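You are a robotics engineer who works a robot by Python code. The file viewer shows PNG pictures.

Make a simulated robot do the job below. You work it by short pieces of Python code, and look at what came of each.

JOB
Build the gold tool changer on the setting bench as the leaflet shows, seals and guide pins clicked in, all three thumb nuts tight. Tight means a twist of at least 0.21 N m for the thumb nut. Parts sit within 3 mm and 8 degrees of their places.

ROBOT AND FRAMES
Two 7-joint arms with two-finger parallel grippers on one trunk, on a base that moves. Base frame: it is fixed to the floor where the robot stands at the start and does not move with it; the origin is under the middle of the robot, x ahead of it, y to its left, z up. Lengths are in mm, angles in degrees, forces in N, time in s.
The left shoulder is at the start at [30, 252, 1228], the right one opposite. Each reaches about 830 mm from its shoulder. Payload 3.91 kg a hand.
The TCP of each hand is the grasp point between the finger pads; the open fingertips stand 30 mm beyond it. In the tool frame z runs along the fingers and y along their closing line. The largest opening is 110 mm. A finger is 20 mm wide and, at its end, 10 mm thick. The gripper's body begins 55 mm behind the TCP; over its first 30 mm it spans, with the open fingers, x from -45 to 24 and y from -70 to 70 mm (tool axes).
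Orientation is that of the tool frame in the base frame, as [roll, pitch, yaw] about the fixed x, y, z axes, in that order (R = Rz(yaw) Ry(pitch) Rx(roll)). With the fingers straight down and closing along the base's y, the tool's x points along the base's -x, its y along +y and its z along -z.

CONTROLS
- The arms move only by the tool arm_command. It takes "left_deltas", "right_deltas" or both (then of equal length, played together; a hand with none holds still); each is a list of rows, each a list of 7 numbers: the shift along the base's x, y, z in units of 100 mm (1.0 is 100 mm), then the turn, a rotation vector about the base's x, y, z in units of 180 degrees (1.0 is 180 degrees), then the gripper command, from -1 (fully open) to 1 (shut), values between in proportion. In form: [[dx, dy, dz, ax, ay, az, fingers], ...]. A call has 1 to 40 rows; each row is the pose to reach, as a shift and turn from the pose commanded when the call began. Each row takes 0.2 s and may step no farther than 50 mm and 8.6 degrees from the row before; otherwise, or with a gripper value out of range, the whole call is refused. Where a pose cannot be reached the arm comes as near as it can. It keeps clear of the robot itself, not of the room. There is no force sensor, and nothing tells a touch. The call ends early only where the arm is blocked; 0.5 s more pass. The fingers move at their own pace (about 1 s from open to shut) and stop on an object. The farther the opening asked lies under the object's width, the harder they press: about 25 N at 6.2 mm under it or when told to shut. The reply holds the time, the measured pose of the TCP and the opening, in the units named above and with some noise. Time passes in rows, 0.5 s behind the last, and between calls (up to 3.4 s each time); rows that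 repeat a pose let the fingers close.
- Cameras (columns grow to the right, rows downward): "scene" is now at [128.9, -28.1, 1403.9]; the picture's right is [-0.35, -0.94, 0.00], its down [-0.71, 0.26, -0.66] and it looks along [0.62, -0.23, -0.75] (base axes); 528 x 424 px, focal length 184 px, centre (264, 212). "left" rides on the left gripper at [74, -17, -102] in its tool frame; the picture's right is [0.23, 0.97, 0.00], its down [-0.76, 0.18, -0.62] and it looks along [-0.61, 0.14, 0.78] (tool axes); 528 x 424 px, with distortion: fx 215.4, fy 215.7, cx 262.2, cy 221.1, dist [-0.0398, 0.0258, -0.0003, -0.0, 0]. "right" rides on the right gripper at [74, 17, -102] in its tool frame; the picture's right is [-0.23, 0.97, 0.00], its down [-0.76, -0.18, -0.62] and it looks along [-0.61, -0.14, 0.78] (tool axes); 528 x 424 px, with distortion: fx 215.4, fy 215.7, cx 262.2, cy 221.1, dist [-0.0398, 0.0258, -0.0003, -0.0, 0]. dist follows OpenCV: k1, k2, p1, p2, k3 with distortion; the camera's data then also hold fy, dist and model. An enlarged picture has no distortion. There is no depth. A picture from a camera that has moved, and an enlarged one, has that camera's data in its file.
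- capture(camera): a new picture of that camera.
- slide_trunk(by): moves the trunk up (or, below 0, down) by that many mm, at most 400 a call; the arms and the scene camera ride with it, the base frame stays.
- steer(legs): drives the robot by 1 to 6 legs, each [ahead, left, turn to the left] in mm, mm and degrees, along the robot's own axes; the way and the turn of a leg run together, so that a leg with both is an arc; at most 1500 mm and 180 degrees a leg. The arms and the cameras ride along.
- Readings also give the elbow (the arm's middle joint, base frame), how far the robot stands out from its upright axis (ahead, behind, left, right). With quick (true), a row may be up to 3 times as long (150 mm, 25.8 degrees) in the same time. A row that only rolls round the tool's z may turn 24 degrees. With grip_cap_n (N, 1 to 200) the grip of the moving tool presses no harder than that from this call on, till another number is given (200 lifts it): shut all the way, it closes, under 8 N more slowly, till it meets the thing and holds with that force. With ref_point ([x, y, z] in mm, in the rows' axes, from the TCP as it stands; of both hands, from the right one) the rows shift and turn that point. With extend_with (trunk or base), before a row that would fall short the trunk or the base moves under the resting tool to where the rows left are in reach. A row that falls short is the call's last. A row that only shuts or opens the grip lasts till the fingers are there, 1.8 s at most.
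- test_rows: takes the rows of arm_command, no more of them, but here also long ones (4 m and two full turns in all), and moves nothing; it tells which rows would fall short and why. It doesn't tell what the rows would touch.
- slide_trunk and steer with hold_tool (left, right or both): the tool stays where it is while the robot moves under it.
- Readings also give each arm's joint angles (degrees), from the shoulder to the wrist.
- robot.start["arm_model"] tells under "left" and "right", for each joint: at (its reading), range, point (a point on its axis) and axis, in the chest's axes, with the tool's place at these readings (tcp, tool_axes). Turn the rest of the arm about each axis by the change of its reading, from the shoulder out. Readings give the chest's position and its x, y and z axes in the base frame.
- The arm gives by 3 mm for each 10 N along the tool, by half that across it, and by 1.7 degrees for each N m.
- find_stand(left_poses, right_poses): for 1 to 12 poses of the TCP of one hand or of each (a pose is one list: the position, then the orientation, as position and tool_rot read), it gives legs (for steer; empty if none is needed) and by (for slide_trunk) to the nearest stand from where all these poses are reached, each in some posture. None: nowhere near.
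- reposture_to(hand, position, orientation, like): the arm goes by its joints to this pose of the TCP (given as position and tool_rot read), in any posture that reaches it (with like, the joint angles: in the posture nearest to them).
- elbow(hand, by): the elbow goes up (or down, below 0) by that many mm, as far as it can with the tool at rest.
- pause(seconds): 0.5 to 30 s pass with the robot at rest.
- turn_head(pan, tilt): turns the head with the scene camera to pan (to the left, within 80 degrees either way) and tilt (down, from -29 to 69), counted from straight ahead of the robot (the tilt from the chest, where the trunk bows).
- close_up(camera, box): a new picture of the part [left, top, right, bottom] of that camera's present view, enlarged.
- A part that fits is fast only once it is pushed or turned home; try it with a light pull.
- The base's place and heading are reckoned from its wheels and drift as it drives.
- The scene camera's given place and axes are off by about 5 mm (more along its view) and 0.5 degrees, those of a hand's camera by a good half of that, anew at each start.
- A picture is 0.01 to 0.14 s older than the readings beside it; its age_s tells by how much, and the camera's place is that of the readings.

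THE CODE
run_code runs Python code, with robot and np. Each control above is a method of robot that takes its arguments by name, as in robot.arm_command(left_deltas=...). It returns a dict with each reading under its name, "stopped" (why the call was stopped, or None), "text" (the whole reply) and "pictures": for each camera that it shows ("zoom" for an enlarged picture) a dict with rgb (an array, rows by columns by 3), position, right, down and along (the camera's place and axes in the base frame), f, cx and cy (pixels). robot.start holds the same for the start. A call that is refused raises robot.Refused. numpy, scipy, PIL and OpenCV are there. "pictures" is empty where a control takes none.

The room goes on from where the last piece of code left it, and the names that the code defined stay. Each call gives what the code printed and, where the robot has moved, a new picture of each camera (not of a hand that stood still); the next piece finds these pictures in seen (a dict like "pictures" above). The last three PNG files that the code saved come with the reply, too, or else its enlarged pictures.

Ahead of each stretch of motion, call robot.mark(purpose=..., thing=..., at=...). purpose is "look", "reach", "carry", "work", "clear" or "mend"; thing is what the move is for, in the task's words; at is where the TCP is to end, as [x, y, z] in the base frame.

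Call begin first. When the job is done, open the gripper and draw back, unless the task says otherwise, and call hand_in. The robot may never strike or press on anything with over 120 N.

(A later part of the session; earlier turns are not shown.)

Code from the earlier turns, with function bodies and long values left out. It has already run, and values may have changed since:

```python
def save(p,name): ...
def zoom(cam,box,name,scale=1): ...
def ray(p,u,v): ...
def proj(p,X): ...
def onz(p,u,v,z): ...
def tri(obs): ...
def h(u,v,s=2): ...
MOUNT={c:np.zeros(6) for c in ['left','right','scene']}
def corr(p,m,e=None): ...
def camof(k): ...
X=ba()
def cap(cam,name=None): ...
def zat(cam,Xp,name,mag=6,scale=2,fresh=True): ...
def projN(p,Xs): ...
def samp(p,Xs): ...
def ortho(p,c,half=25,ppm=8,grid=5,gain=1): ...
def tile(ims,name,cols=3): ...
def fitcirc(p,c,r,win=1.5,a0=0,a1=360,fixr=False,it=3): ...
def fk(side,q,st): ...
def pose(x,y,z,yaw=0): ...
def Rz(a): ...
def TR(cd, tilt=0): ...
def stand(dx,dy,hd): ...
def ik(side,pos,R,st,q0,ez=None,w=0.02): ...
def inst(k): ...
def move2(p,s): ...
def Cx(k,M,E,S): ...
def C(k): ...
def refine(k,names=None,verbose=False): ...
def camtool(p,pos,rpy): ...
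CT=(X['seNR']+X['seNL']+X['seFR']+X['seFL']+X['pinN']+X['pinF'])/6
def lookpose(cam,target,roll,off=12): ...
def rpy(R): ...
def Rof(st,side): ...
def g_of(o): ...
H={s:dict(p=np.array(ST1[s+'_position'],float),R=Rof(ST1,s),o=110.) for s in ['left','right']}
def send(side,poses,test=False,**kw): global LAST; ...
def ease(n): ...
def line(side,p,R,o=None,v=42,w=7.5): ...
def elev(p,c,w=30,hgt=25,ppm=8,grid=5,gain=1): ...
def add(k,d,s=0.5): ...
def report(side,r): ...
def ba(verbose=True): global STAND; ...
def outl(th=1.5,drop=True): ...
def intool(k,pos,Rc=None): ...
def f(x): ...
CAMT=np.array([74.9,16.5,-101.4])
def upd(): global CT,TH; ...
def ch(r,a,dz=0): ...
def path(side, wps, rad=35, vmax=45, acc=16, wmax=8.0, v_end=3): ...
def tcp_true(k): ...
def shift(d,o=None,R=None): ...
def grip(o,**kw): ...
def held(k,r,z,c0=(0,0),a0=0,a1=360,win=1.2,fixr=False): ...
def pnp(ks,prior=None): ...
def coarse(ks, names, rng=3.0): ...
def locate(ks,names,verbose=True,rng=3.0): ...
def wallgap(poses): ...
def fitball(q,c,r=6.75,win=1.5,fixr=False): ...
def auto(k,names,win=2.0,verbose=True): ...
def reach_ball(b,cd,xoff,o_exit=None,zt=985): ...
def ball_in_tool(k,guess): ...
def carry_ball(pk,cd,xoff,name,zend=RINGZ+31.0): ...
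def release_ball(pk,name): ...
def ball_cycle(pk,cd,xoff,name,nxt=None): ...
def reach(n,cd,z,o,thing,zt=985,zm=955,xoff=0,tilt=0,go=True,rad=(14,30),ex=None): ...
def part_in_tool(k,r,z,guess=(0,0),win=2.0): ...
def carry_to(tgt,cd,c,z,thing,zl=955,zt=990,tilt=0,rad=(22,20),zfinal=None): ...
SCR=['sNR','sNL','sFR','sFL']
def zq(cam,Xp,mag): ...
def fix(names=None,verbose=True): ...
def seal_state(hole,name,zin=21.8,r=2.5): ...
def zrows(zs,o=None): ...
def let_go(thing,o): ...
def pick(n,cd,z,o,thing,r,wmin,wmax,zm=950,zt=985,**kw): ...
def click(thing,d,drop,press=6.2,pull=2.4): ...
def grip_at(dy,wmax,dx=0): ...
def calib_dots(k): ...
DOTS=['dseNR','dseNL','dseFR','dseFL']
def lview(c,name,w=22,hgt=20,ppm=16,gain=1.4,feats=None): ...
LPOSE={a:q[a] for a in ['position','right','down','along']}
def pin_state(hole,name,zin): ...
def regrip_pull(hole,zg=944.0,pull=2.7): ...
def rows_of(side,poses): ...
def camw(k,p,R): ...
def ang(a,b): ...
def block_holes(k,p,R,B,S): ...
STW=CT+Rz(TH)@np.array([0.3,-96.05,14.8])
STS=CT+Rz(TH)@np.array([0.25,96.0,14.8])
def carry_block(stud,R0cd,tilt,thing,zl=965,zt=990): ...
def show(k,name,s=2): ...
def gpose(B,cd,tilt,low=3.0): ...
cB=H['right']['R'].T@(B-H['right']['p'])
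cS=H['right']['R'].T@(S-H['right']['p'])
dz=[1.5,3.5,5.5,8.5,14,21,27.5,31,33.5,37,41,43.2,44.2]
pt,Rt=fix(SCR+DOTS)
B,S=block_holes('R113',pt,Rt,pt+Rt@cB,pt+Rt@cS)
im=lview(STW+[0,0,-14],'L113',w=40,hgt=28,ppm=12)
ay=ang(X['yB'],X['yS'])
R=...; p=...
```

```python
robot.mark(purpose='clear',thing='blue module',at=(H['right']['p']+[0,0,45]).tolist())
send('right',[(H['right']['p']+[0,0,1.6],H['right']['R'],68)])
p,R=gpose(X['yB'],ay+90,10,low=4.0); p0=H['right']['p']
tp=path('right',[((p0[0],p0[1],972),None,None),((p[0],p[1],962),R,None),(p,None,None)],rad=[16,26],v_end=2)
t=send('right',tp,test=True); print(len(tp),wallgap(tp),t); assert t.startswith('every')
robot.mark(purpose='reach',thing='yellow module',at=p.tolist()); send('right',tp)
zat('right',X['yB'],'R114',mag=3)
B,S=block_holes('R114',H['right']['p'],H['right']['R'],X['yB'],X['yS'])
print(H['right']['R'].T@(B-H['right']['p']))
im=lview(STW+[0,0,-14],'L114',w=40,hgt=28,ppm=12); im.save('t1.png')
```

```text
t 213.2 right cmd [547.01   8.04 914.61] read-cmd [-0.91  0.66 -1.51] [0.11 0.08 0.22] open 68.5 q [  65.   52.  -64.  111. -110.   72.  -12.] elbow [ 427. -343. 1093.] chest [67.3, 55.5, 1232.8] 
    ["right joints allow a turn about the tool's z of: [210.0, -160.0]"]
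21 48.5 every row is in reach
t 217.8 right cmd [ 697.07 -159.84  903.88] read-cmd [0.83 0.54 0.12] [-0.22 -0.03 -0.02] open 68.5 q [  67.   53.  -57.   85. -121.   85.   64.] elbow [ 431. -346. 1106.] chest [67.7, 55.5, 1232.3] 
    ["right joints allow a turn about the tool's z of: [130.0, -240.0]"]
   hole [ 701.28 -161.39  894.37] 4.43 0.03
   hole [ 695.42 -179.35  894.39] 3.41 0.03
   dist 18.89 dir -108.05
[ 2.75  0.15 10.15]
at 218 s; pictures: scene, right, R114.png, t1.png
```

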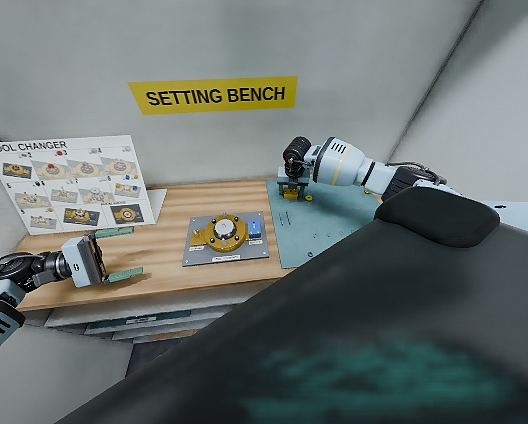

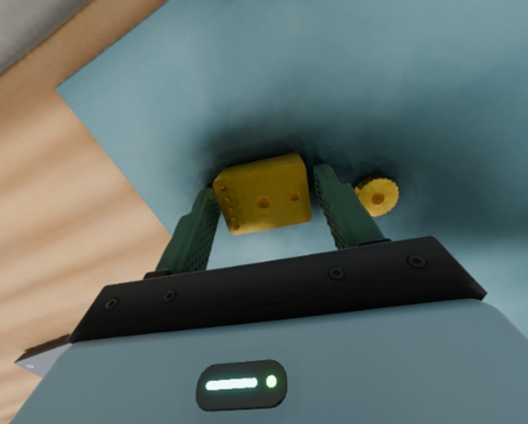

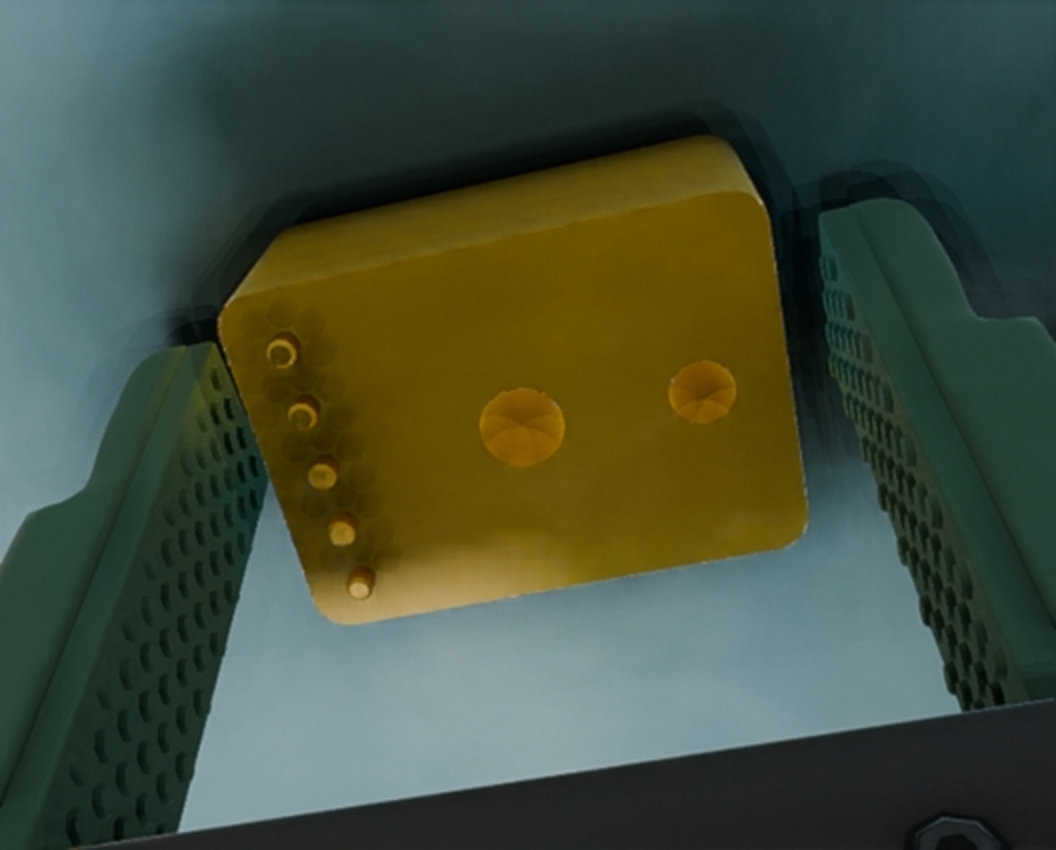

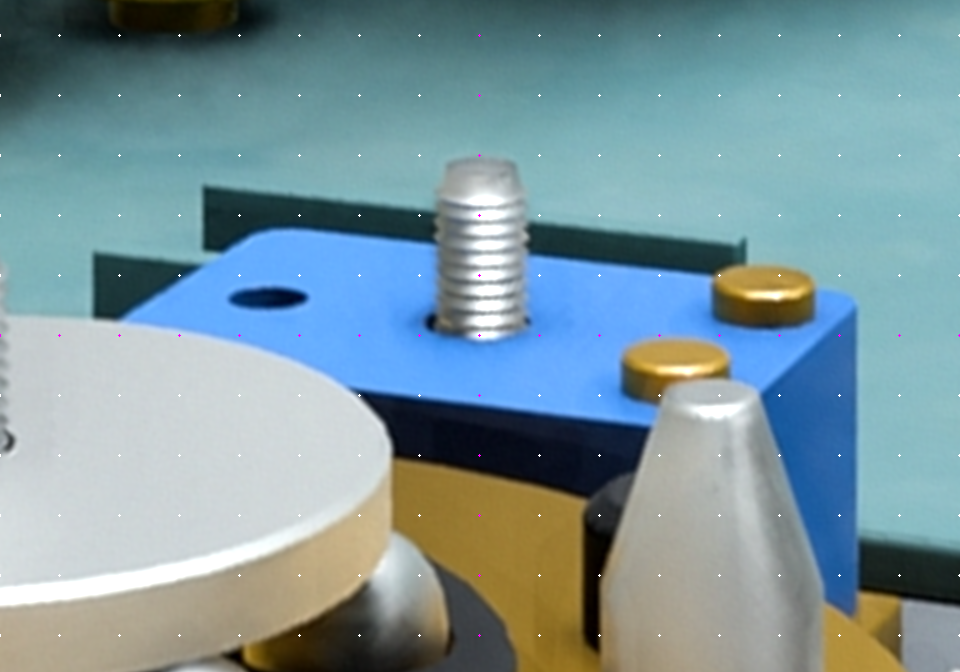

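```python
robot.mark(purpose='reach',thing='yellow module',at=H['right']['p'].tolist())
rep=grip(0,grip_cap_n=14)
if rep['right_opening']>57: rep=grip(0)
assert 54<rep['right_opening']<57
zat('right',X['yB'],'R115',mag=3)
B,S=block_holes('R115',H['right']['p'],H['right']['R'],B,S); cB=H['right']['R'].T@(B-H['right']['p']); cS=H['right']['R'].T@(S-H['right']['p']); print(cB,cS)
cd=(ay+90)+(TH-ang(B,S)); R=TR(cd,10); p=np.array([STS[0],STS[1],STS[2]+4+26])-R@cB; p0=H['right']['p']
robot.mark(purpose='carry',thing='yellow module',at=(p+[0,0,-42.7]).tolist())
# gentle lift-off, then one flowing path round the far side of the guide pin
z0=p0[2]; lift=zrows([z0+1.5,z0+4.5]); Hs=dict(H['right']); H['right']['p']=lift[-1][0]
tp=lift+path('right',[((p0[0],p0[1]+8,955),None,None),((672,150,982),TR(cd-18,10),None),((p[0],p[1],p[2]+18),R,None),(p,None,None)],rad=[22,60,14],v_end=1.5,acc=10,vmax=36)
H['right'].update(Hs)
t=send('right',tp,test=True); print(cd,p,len(tp),wallgap(tp),t); assert t.startswith('every')
print(np.round([ (q[0]+q[1]@cB-[0,0,26]) for q in tp],1))
```

```text
t 218.8 right cmd [ 697.07 -159.84  903.88] read-cmd [0.83 0.54 0.12] [-0.22 -0.03 -0.02] open 55.4 q [  67.   53.  -57.   85. -121.   85.   64.] elbow [ 429. -344. 1106.] chest [67.7, 55.6, 1232.3] 
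    ["right joints allow a turn about the tool's z of: [130.0, -240.0]"]
   hole [ 701.35 -161.28  894.37] 4.45 0.04
   hole [ 695.52 -179.27  894.39] 3.45 0.02
   dist 18.91 dir -107.95
[ 2.79  0.02 10.15] [ 2.88 18.93 10.15]
84.31460495473462 [564.45 202.36 958.71] 23 48.5 every row is in reach
[[ 701.4 -161.3  869.9]
 [ 701.4 -161.3  872.9]
 [ 701.4 -159.6  882.7]
 [ 701.3 -156.1  901.9]
 [ 700.7 -146.   916.7]
 [ 700.1 -136.4  920.6]
 [ 698.4 -114.2  922.9]
 [ 696.   -85.2  925.5]
 [ 693.6  -56.   928. ]
 [ 691.1  -26.9  930.6]
 [ 688.5    2.2  933.1]
 [ 685.9   31.3  935.7]
 [ 683.1   60.3  938.2]
 [ 680.3   89.3  940.8]
 [ 676.2  114.3  942.8]
 [ 669.6  131.9  943.9]
 [ 652.1  157.3  944.7]
 [ 624.2  178.1  944.1]
 [ 597.5  191.1  942.8]
 [ 577.4  200.8  941.8]
 [ 567.1  205.8  938.3]
 [ 564.9  206.8  928.7]
 [ 564.9  206.8  923.2]]
at 219 s; pictures: scene, right, R115.png
```

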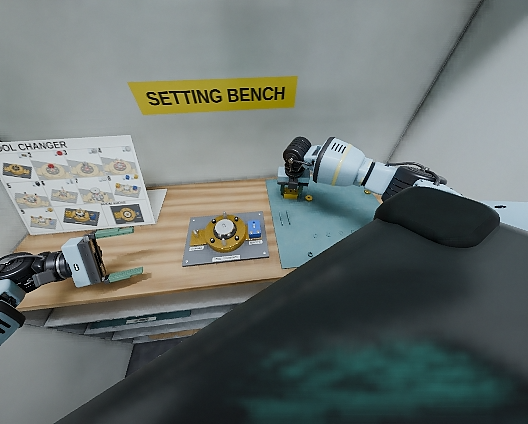

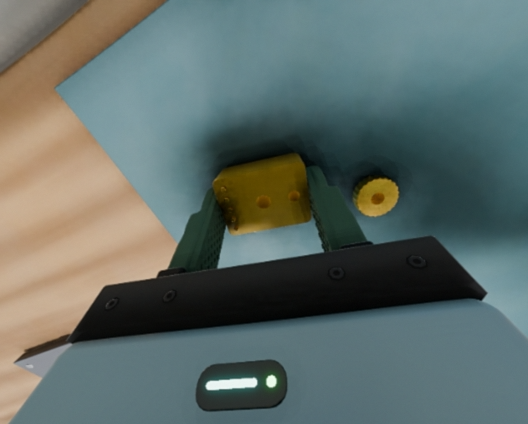

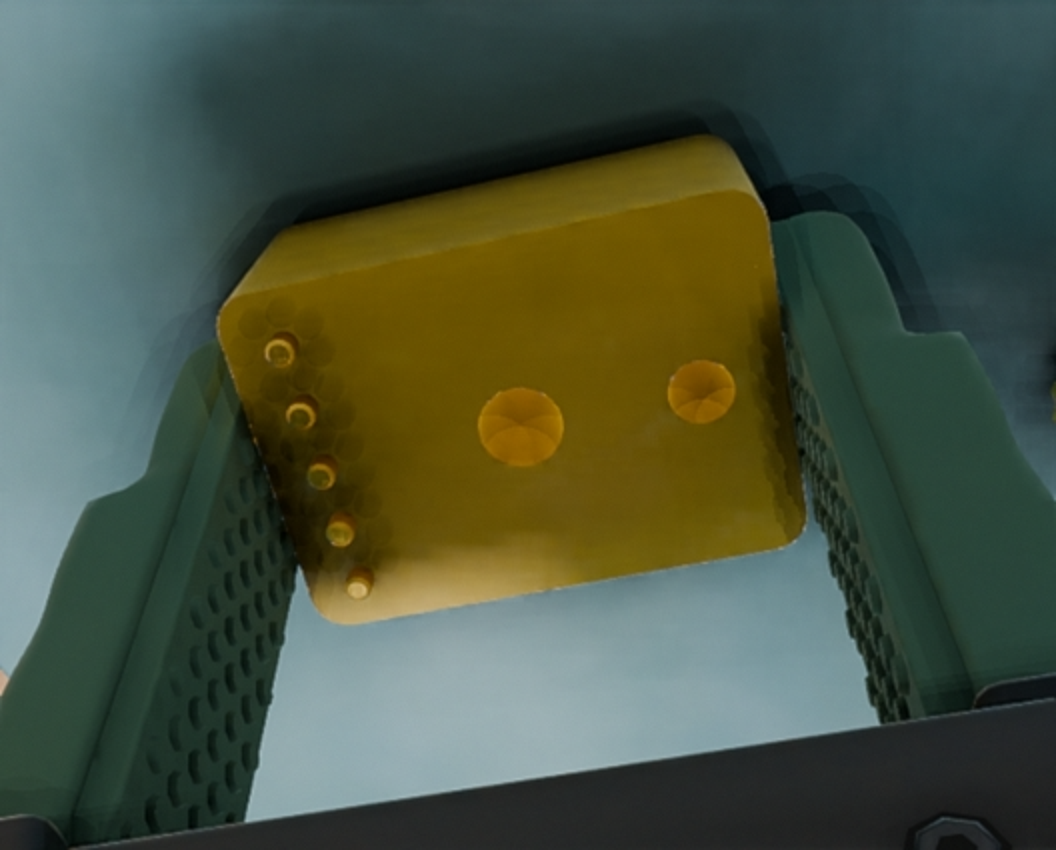

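```python
q=corr(seen['scene'],MOUNT['scene'])
for uv in [(166,189),(156,223),(150,224),(30,235)]: print(onz(q,*uv,866))
print(np.round([t_[0]+t_[1]@CAMT for t_ in tp[12:]]))
```

```text
[851.91 347.35 866.  ]
[667.82 359.84 866.  ]
[667.61 380.5  866.  ]
[704.99 780.73 866.  ]
[[ 733.   81. 1087.]
 [ 727.  117. 1089.]
 [ 718.  148. 1091.]
 [ 707.  171. 1092.]
 [ 686.  200. 1093.]
 [ 654.  223. 1092.]
 [ 624.  239. 1091.]
 [ 601.  250. 1090.]
 [ 589.  256. 1087.]
 [ 586.  257. 1077.]
 [ 586.  257. 1072.]]
at 219 s; pictures: none, as the robot has not moved
```

```python
robot.mark(purpose='carry',thing='yellow module',at=(p+[0,0,-42.7]).tolist())
send('right',tp)
zat('right',STS+[0,0,30],'R116',mag=3)
pt,Rt=fix(SCR+DOTS)
B,S=block_holes('R116',pt,Rt,pt+Rt@cB,pt+Rt@cS)
print('hole-stud',B-STS, 'dir err',ang(B,S)-TH, Rt.T@(B-pt))
im=lview(STS+[0,0,5],'L116',w=38,hgt=34,ppm=12); im.save('t1.png')
```

```text
t 223.7 right cmd [564.45 202.36 958.71] read-cmd [ 0.05  0.34 -0.31] [-0.1   0.01  0.09] open 55.4 q [  83.   15.  -72.   81. -112.   88.   -4.] elbow [ 482. -128. 1118.] chest [68.9, 55.8, 1233.1] 
    ["right joints allow a turn about the tool's z of: [200.0, -170.0]"]
   fix: tcp-cmd [-0.09 -0.8  -0.23] rot [ 0.06 -0.03 -0.15] {'sNL': 0.2, 'sFL': 0.2, 'dseNL': 0.3}
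   hole [564.82 206.02 948.97] 4.42 0.03
   hole [583.64 204.2  949.  ] 3.41 0.02
   dist 18.91 dir -5.53
hole-stud [-0.1  -0.82 29.78] dir err -0.1105301103660068 [ 2.76 -0.   10.15]
at 224 s; pictures: scene, right, R116.png, t1.png
```

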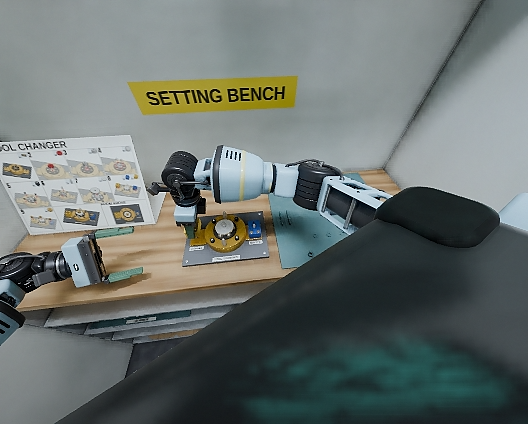

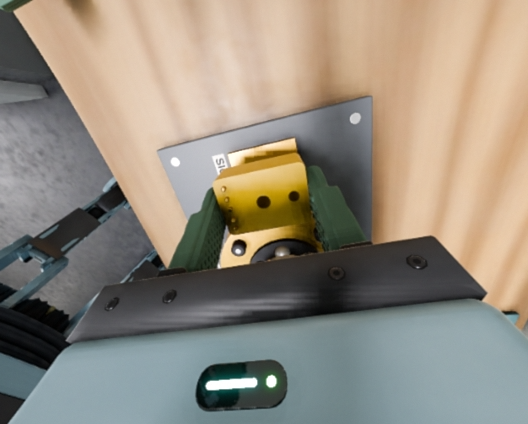

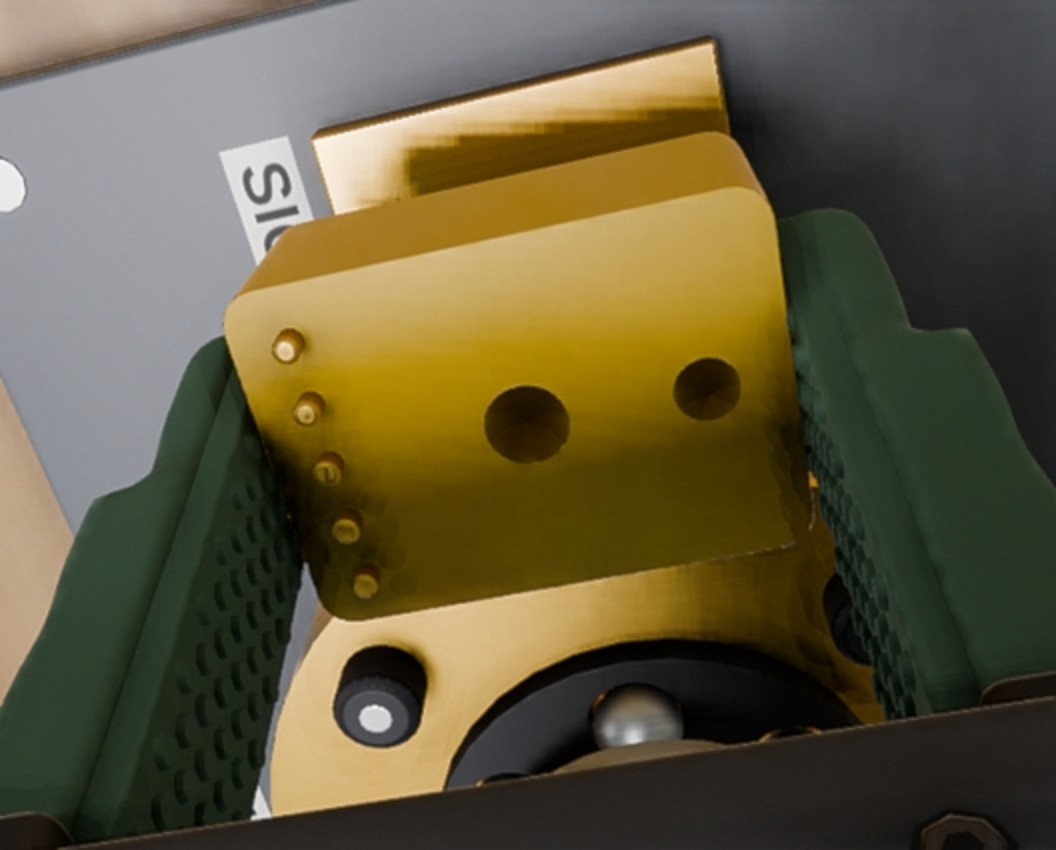

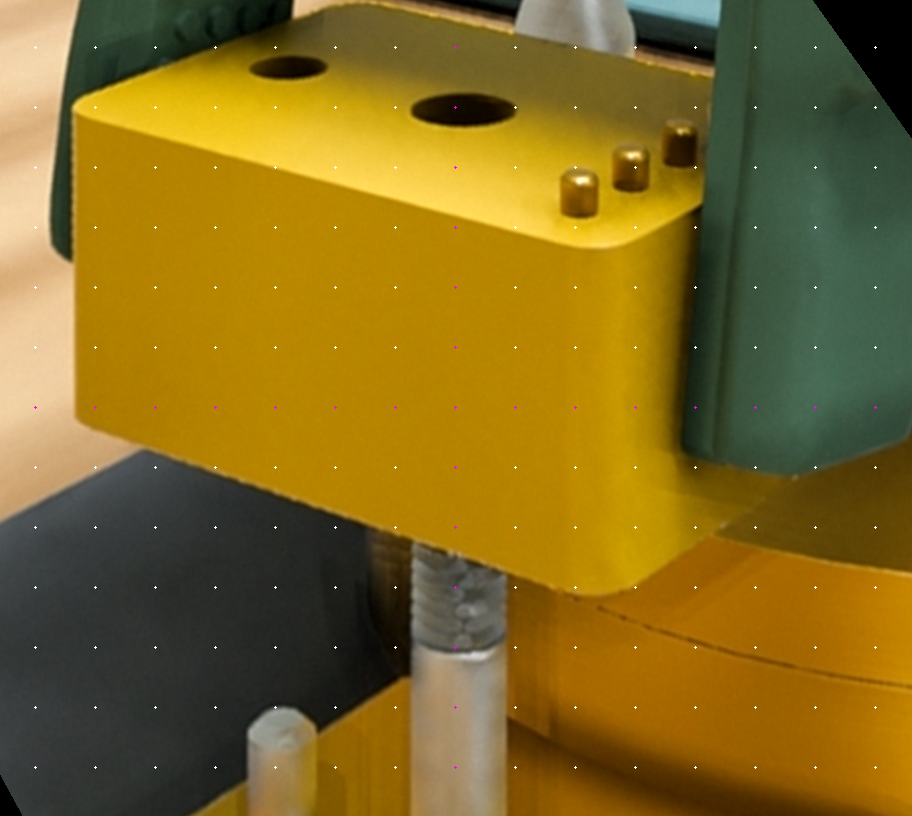

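```python
p=H['right']['p']+[0.05,0.7,0]; R=Rz(0.11)@H['right']['R']
dz=[1.5,3.5,5.5,8.5,14,21,27.5,31,33.5,37,40.3,42,42.9]
robot.mark(purpose='carry',thing='yellow module',at=(p-[0,0,42.9]).tolist())
send('right',[(p-[0,0,d],R,0) for d in dz])
zat('right',STS+[0,0,-13],'R117',mag=3)
pt,Rt=fix(SCR+DOTS)
B,S=block_holes('R117',pt,Rt,pt+Rt@cB,pt+Rt@cS); print(B-STS,Rt.T@(B-pt))
im=lview(STS+[0,0,-22],'L117',w=38,hgt=34,ppm=12); im.save('t1.png')
```

```text
t 226.5 right cmd [564.5  203.06 915.81] read-cmd [-0.8   0.44 -0.61] [-0.1   0.01 -0.02] open 55.4 q [  80.   14.  -74.   78. -114.   84.   -5.] elbow [ 476. -124. 1100.] chest [68.7, 55.7, 1233.2] 
    ["right joints allow a turn about the tool's z of: [200.0, -170.0]"]
   fix: tcp-cmd [-0.58 -0.47  0.62] rot [ 0.04 -0.03 -0.3 ] {'sNL': 0.1, 'sFL': 0.0}
   hole [564.72 207.15 906.92] 4.13 0.2
   hole [583.14 205.19 906.95] 3.4 0.06
   dist 18.51 dir -6.06
[ -0.2    0.3  -12.28] [ 2.89  0.32 10.17]
at 227 s; pictures: scene, right, R117.png, t1.png
```

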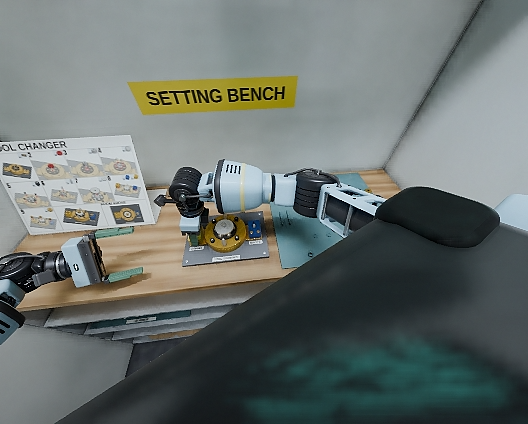

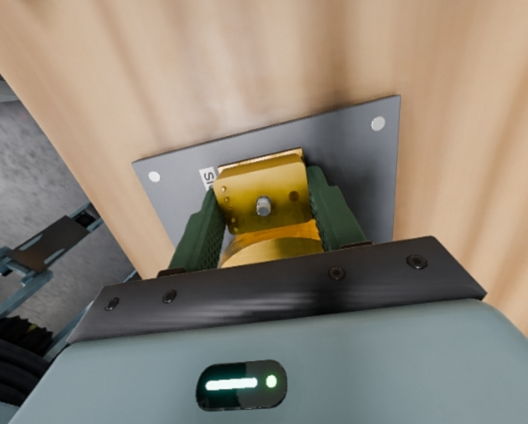

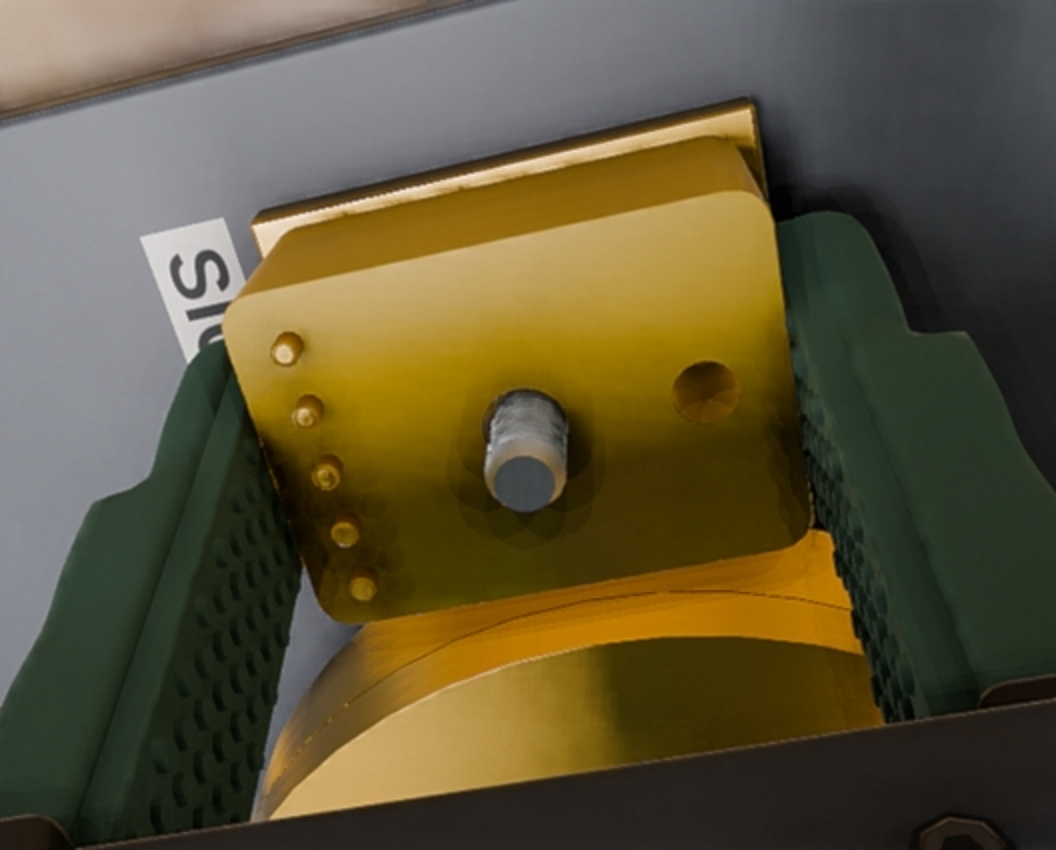

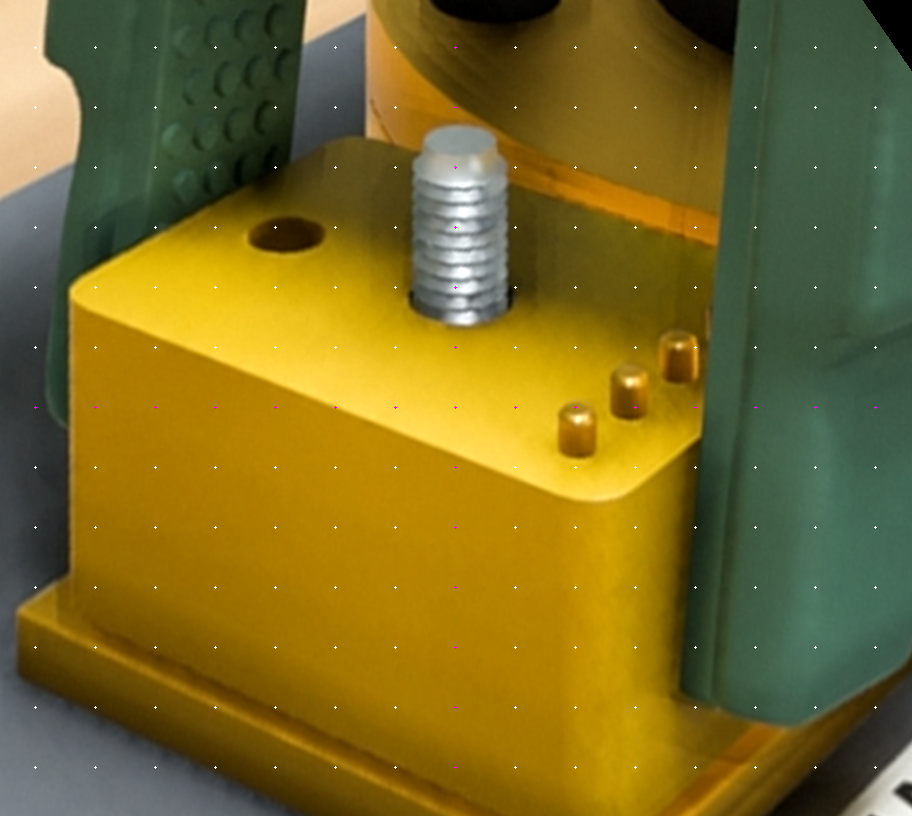

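```python
q=C('Lb'); q.update(LPOSE)
im1=elev(q,[659.6,-224.3,875.6],w=20,hgt=14,ppm=20,gain=1.3); im1.save('t1.png')
print(q['position'])
for n in ['nut1','nut2','nut3']:
    for cdn in [150,165,180,200,215]:
        R=TR(cdn); p=np.array([X[n][0],X[n][1],904]); p0=H['right']['p']
        tp=path('right',[((p0[0],p0[1],985),None,None),((p[0],p[1],965),R,None),(p,None,None)],rad=[16,26],v_end=2)
        print(n,cdn,len(tp),wallgap(tp),send('right',tp,test=True)[:200])
```

```text
[ 420.53  445.24 1039.64]
nut1 150 18 115.5 every row is in reach
nut1 165 19 119.5 every row is in reach
nut1 180 20 121.2 every row is in reach
nut1 200 23 115.4 every row is in reach
nut1 215 25 110.6 right hand would fall short: row 24, 25 (row 24: joint 7 at its end (1 is at the shoulder); short by 21.0 mm and 1.0 degrees; another posture of the arm reaches the last pose; with extend_with the rob
nut2 150 23 104.2 every row is in reach
nut2 165 24 108.2 every row is in reach
nut2 180 24 109.9 right hand would fall short: row 21, 22, 23, 24 (row 21: joint 7 at its end (1 is at the shoulder); short by 16.0 mm and 2.0 degrees; another posture of the arm reaches the last pose; with extend_with
nut2 200 24 104.1 right hand would fall short: row 19, 20, 21, 22, 23, 24 (row 19: joint 7 at its end (1 is at the shoulder); short by 29.0 mm and 5.0 degrees; another posture of the arm reaches the last pose; with ext
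nut2 215 25 99.3 right hand would fall short: row 19, 20, 21, 22, 23, 24, 25 (row 19: joint 7 at its end (1 is at the shoulder); short by 30.0 mm and 6.0 degrees; another posture of the arm reaches the last pose; with
nut3 150 22 243.0 every row is in reach
nut3 165 22 243.0 every row is in reach
nut3 180 23 243.0 every row is in reach
nut3 200 23 242.9 right hand would fall short: row 20, 21 (row 20: joint 7 at its end (1 is at the shoulder); short by 6.0 mm and 1.0 degrees; another posture of the arm reaches the last pose; with extend_with the robo
nut3 215 25 242.5 right hand would fall short: row 20, 21, 22, 23, 24, 25 (row 20: joint 7 at its end (1 is at the shoulder); short by 9.0 mm and 2.0 degrees; another posture of the arm reaches the last pose; with exte
at 227 s; pictures: scene, t1.png
```

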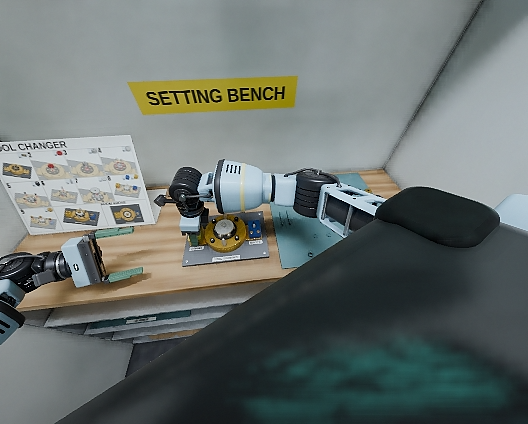

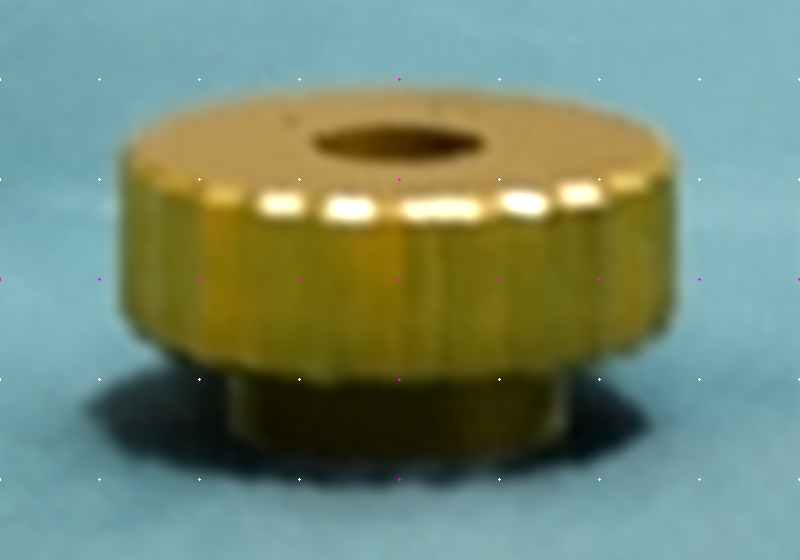

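```python
robot.mark(purpose='clear',thing='yellow module',at=(H['right']['p']+[0,0,45]).tolist())
send('right',[(H['right']['p']+[0,0,0.6],H['right']['R'],66)])
R=TR(185); p=np.array([X['nut1'][0],X['nut1'][1],904.2]); p0=H['right']['p']
tp=path('right',[((p0[0],p0[1],992),None,None),((p[0],p[1],962),R,41),(p,None,None)],rad=[18,28],v_end=2)
t=send('right',tp,test=True); print(len(tp),wallgap(tp),t); assert t.startswith('every')
print(np.round([t_[0] for t_ in tp[:9]]),[t_[2] for t_ in tp[:9]])
robot.mark(purpose='reach',thing='thumb nut',at=p.tolist()); send('right',tp)
zat('right',X['nut1'],'R118',mag=4)
print(part_in_tool('R118',4.35,904.2-882.4))
im=lview(X['nut1']-[0,0,5],'L118',w=36,hgt=20,ppm=12); im.save('t1.png')
im=lview(STS+[0,0,-22],'L118b',w=38,hgt=34,ppm=12); im.save('t2.png')
```

```text
t 227.1 right cmd [564.5  203.06 916.41] read-cmd [-0.9   0.34 -1.41] [-0.01 -0.1  -0.04] open 66.4 q [  80.   15.  -74.   78. -114.   83.   -5.] elbow [ 475. -125. 1097.] chest [68.8, 55.8, 1233.1] 
    ["right joints allow a turn about the tool's z of: [200.0, -170.0]"]
21 119.2 every row is in reach
[[565. 203. 929.]
 [565. 203. 956.]
 [565. 202. 981.]
 [567. 193. 990.]
 [570. 178. 990.]
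 [577. 147. 988.]
 [585. 113. 986.]
 [592.  80. 983.]
 [599.  47. 981.]] [66.0, 66.0, 66.0, 41.0, 41.0, 41.0, 41.0, 41.0, 41.0]
t 231.7 right cmd [ 659.99 -225.17  904.2 ] read-cmd [-1.49  0.67 -1.1 ] [ 0.01 -0.1   0.1 ] open 40.9 q [  76.   65.  -73.   86. -102.   80. -145.] elbow [ 411. -398. 1152.] chest [68.8, 55.7, 1233.2] 
    ["right joints allow a turn about the tool's z of: [320.0, -20.0]"]
(array([-0.59,  0.24, 21.8 ]), 4.4, 0.02)
at 232 s; pictures: scene, right, R118.png, t1.png, t2.png
```

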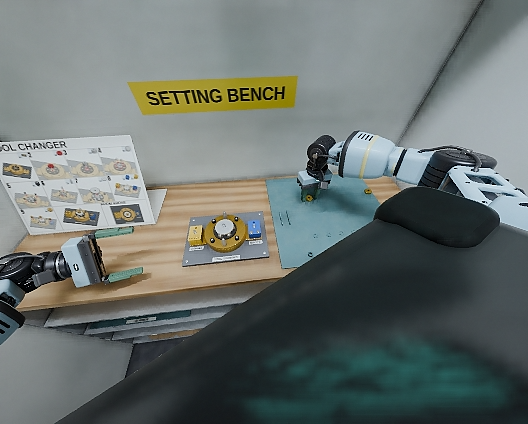

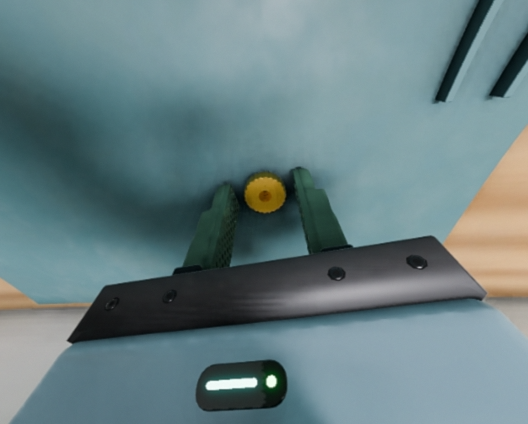

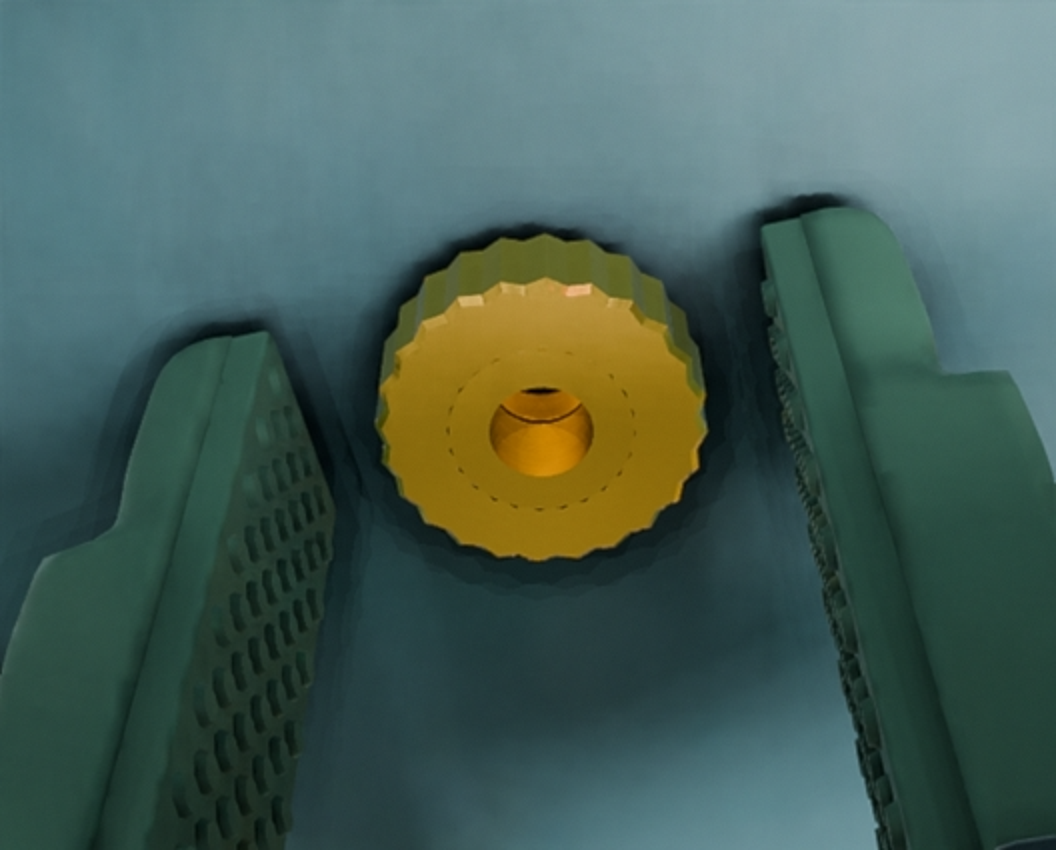

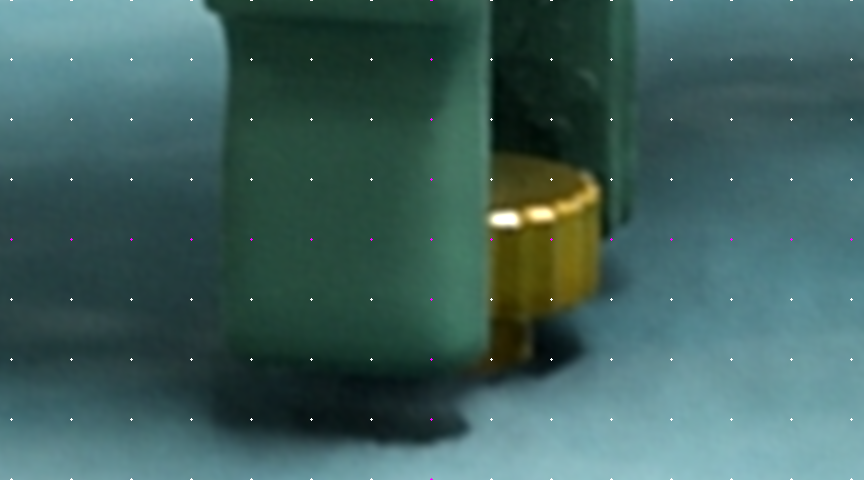

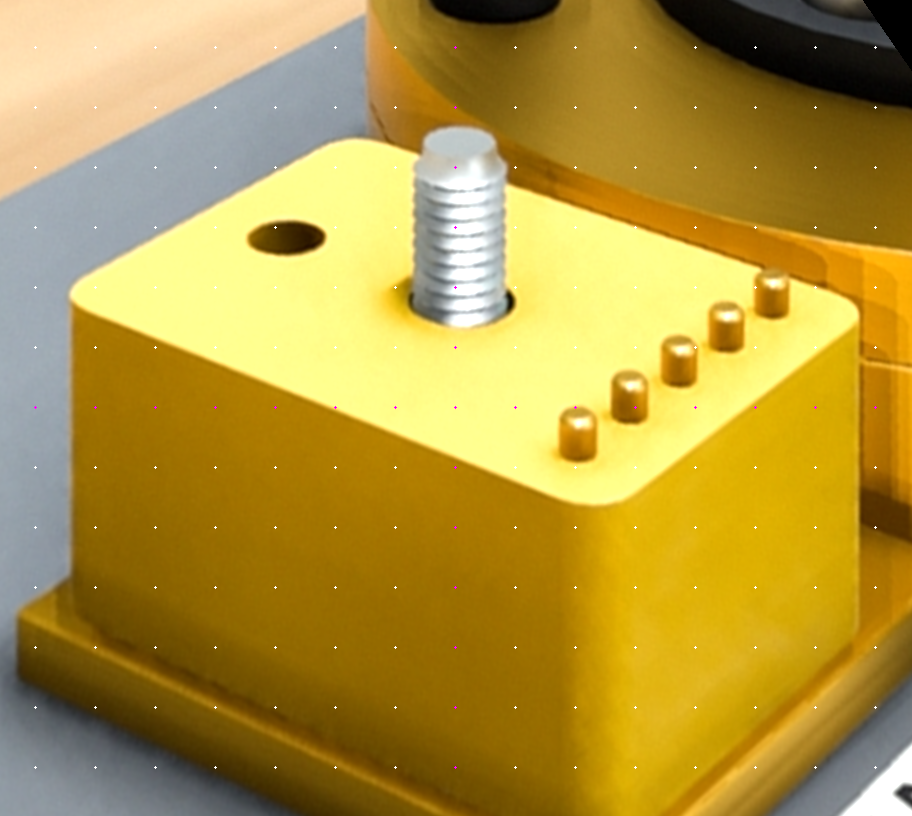

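```python
rep=grip_at(0.24,29,dx=-0.6)
assert 25<rep['right_opening']<29
zat('right',X['nut1'],'R119',mag=4)
cN,rr,e=part_in_tool('R119',4.35,21.8); print(cN,rr,e); print(part_in_tool('R119',8.0,21.8))
STC=np.array([CT[0],CT[1],937.9])
def carry_nut(stud,cd,cN,zt,zl=955,go=True):
    R=TR(cd); p=np.array([stud[0],stud[1],stud[2]+3+14])-R@cN; p0=H['right']['p']
    lift=zrows([p0[2]+2]); Hs=dict(H['right']); H['right']['p']=lift[-1][0]
    tp=lift+path('right',[((p0[0],p0[1],zl),None,None),((p[0],p[1],zt),R,None),(p,None,None)],rad=[22,14],v_end=1.5,acc=12,vmax=42)
    H['right'].update(Hs)
    t=send('right',tp,test=True); print(p,len(tp),wallgap(tp),t); assert t.startswith('every')
    if go: robot.mark(purpose='carry',thing='thumb nut',at=(p+[0,0,-10]).tolist()); send('right',tp)
    return tp
tp=carry_nut(STC,238,cN,994,zl=968,go=False); print(np.round([t_[0] for t_ in tp]))
```

```text
t 232.8 right cmd [ 660.57 -224.88  904.2 ] read-cmd [-1.37 -0.02 -1.3 ] [ 0.01 -0.1   0.1 ] open 27.4 q [  76.   65.  -73.   86. -102.   80. -145.] elbow [ 406. -398. 1154.] chest [68.9, 55.7, 1233.1] 
    ["right joints allow a turn about the tool's z of: [320.0, -20.0]"]
[ 0.21 -0.16 21.8 ] 4.4 0.02
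(array([ 0.11, -0.09, 21.8 ]), 7.92, 0.05)
[555.59 111.57 976.7 ] 17 118.6 every row is in reach
[[ 661. -225.  906.]
 [ 661. -225.  917.]
 [ 661. -225.  939.]
 [ 660. -222.  959.]
 [ 656. -212.  968.]
 [ 649. -189.  971.]
 [ 638. -154.  973.]
 [ 626. -115.  977.]
 [ 614.  -75.  980.]
 [ 602.  -36.  983.]
 [ 590.    3.  986.]
 [ 577.   42.  989.]
 [ 567.   74.  991.]
 [ 560.   98.  993.]
 [ 557.  108.  992.]
 [ 556.  112.  983.]
 [ 556.  112.  977.]]
at 233 s; pictures: scene, right, R119.png
```

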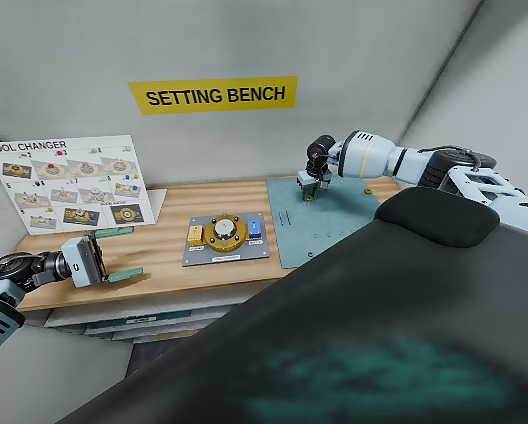

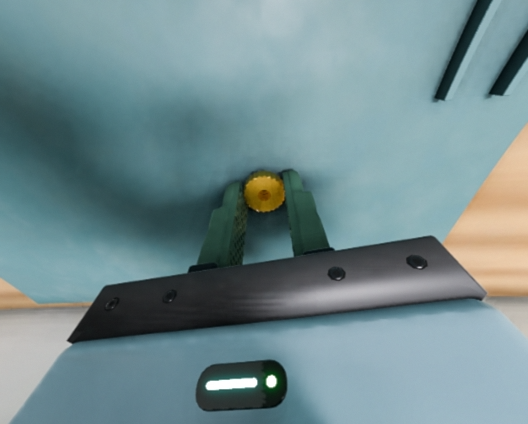

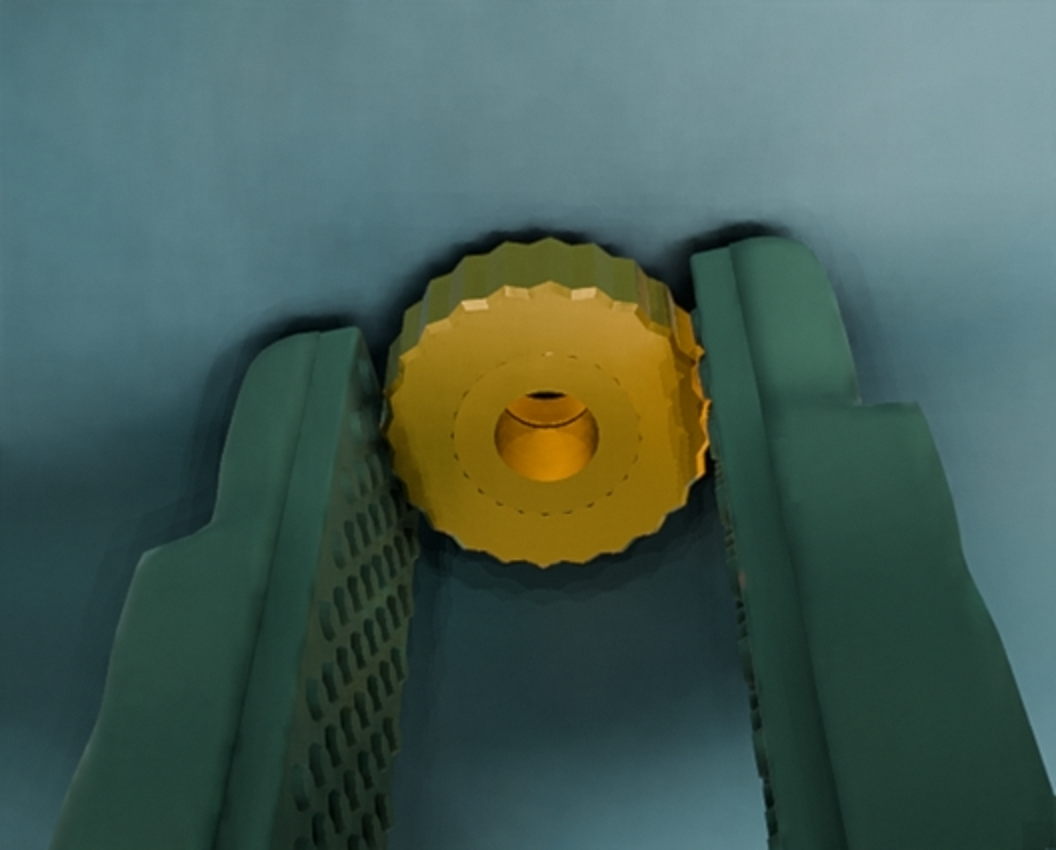

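```python
robot.mark(purpose='carry',thing='thumb nut',at=(tp[-1][0]+[0,0,-10]).tolist()); send('right',tp)
zat('right',H['right']['p']-[0,0,22],'R120',mag=4)
cN,rr,e=part_in_tool('R120',4.35,21.8); print(cN,rr,e)
pt,Rt=fix(SCR+DOTS); print('nut top - stud top',pt+Rt@cN-STC)
im=lview(STC+[0,0,2],'L120',w=30,hgt=22,ppm=16); im.save('t1.png')
```

```text
t 236.6 right cmd [555.59 111.57 976.7 ] read-cmd [-0.19  2.03 -0.6 ] [-0.14 -0.03  0.  ] open 0.1 q [  88.   26.  -78.   93. -104.   95. -154.] elbow [ 497. -188. 1146.] chest [67.7, 55.2, 1234.7] 
    ["right joints allow a turn about the tool's z of: [330.0, -20.0]"]
[ 1.02 -2.9  21.8 ] 4.14 0.27
   fix: tcp-cmd [-0.41  1.01 -0.27] rot [-0.13  0.14  0.03] {'sNL': 0.2, 'dseNL': 0.1, 'sFR': 0.1, 'dseNR': 0.2, 'dseFR': 0.3}
nut top - stud top [ 1.44 -1.17 16.73]
at 237 s; pictures: scene, right, R120.png, t1.png
```

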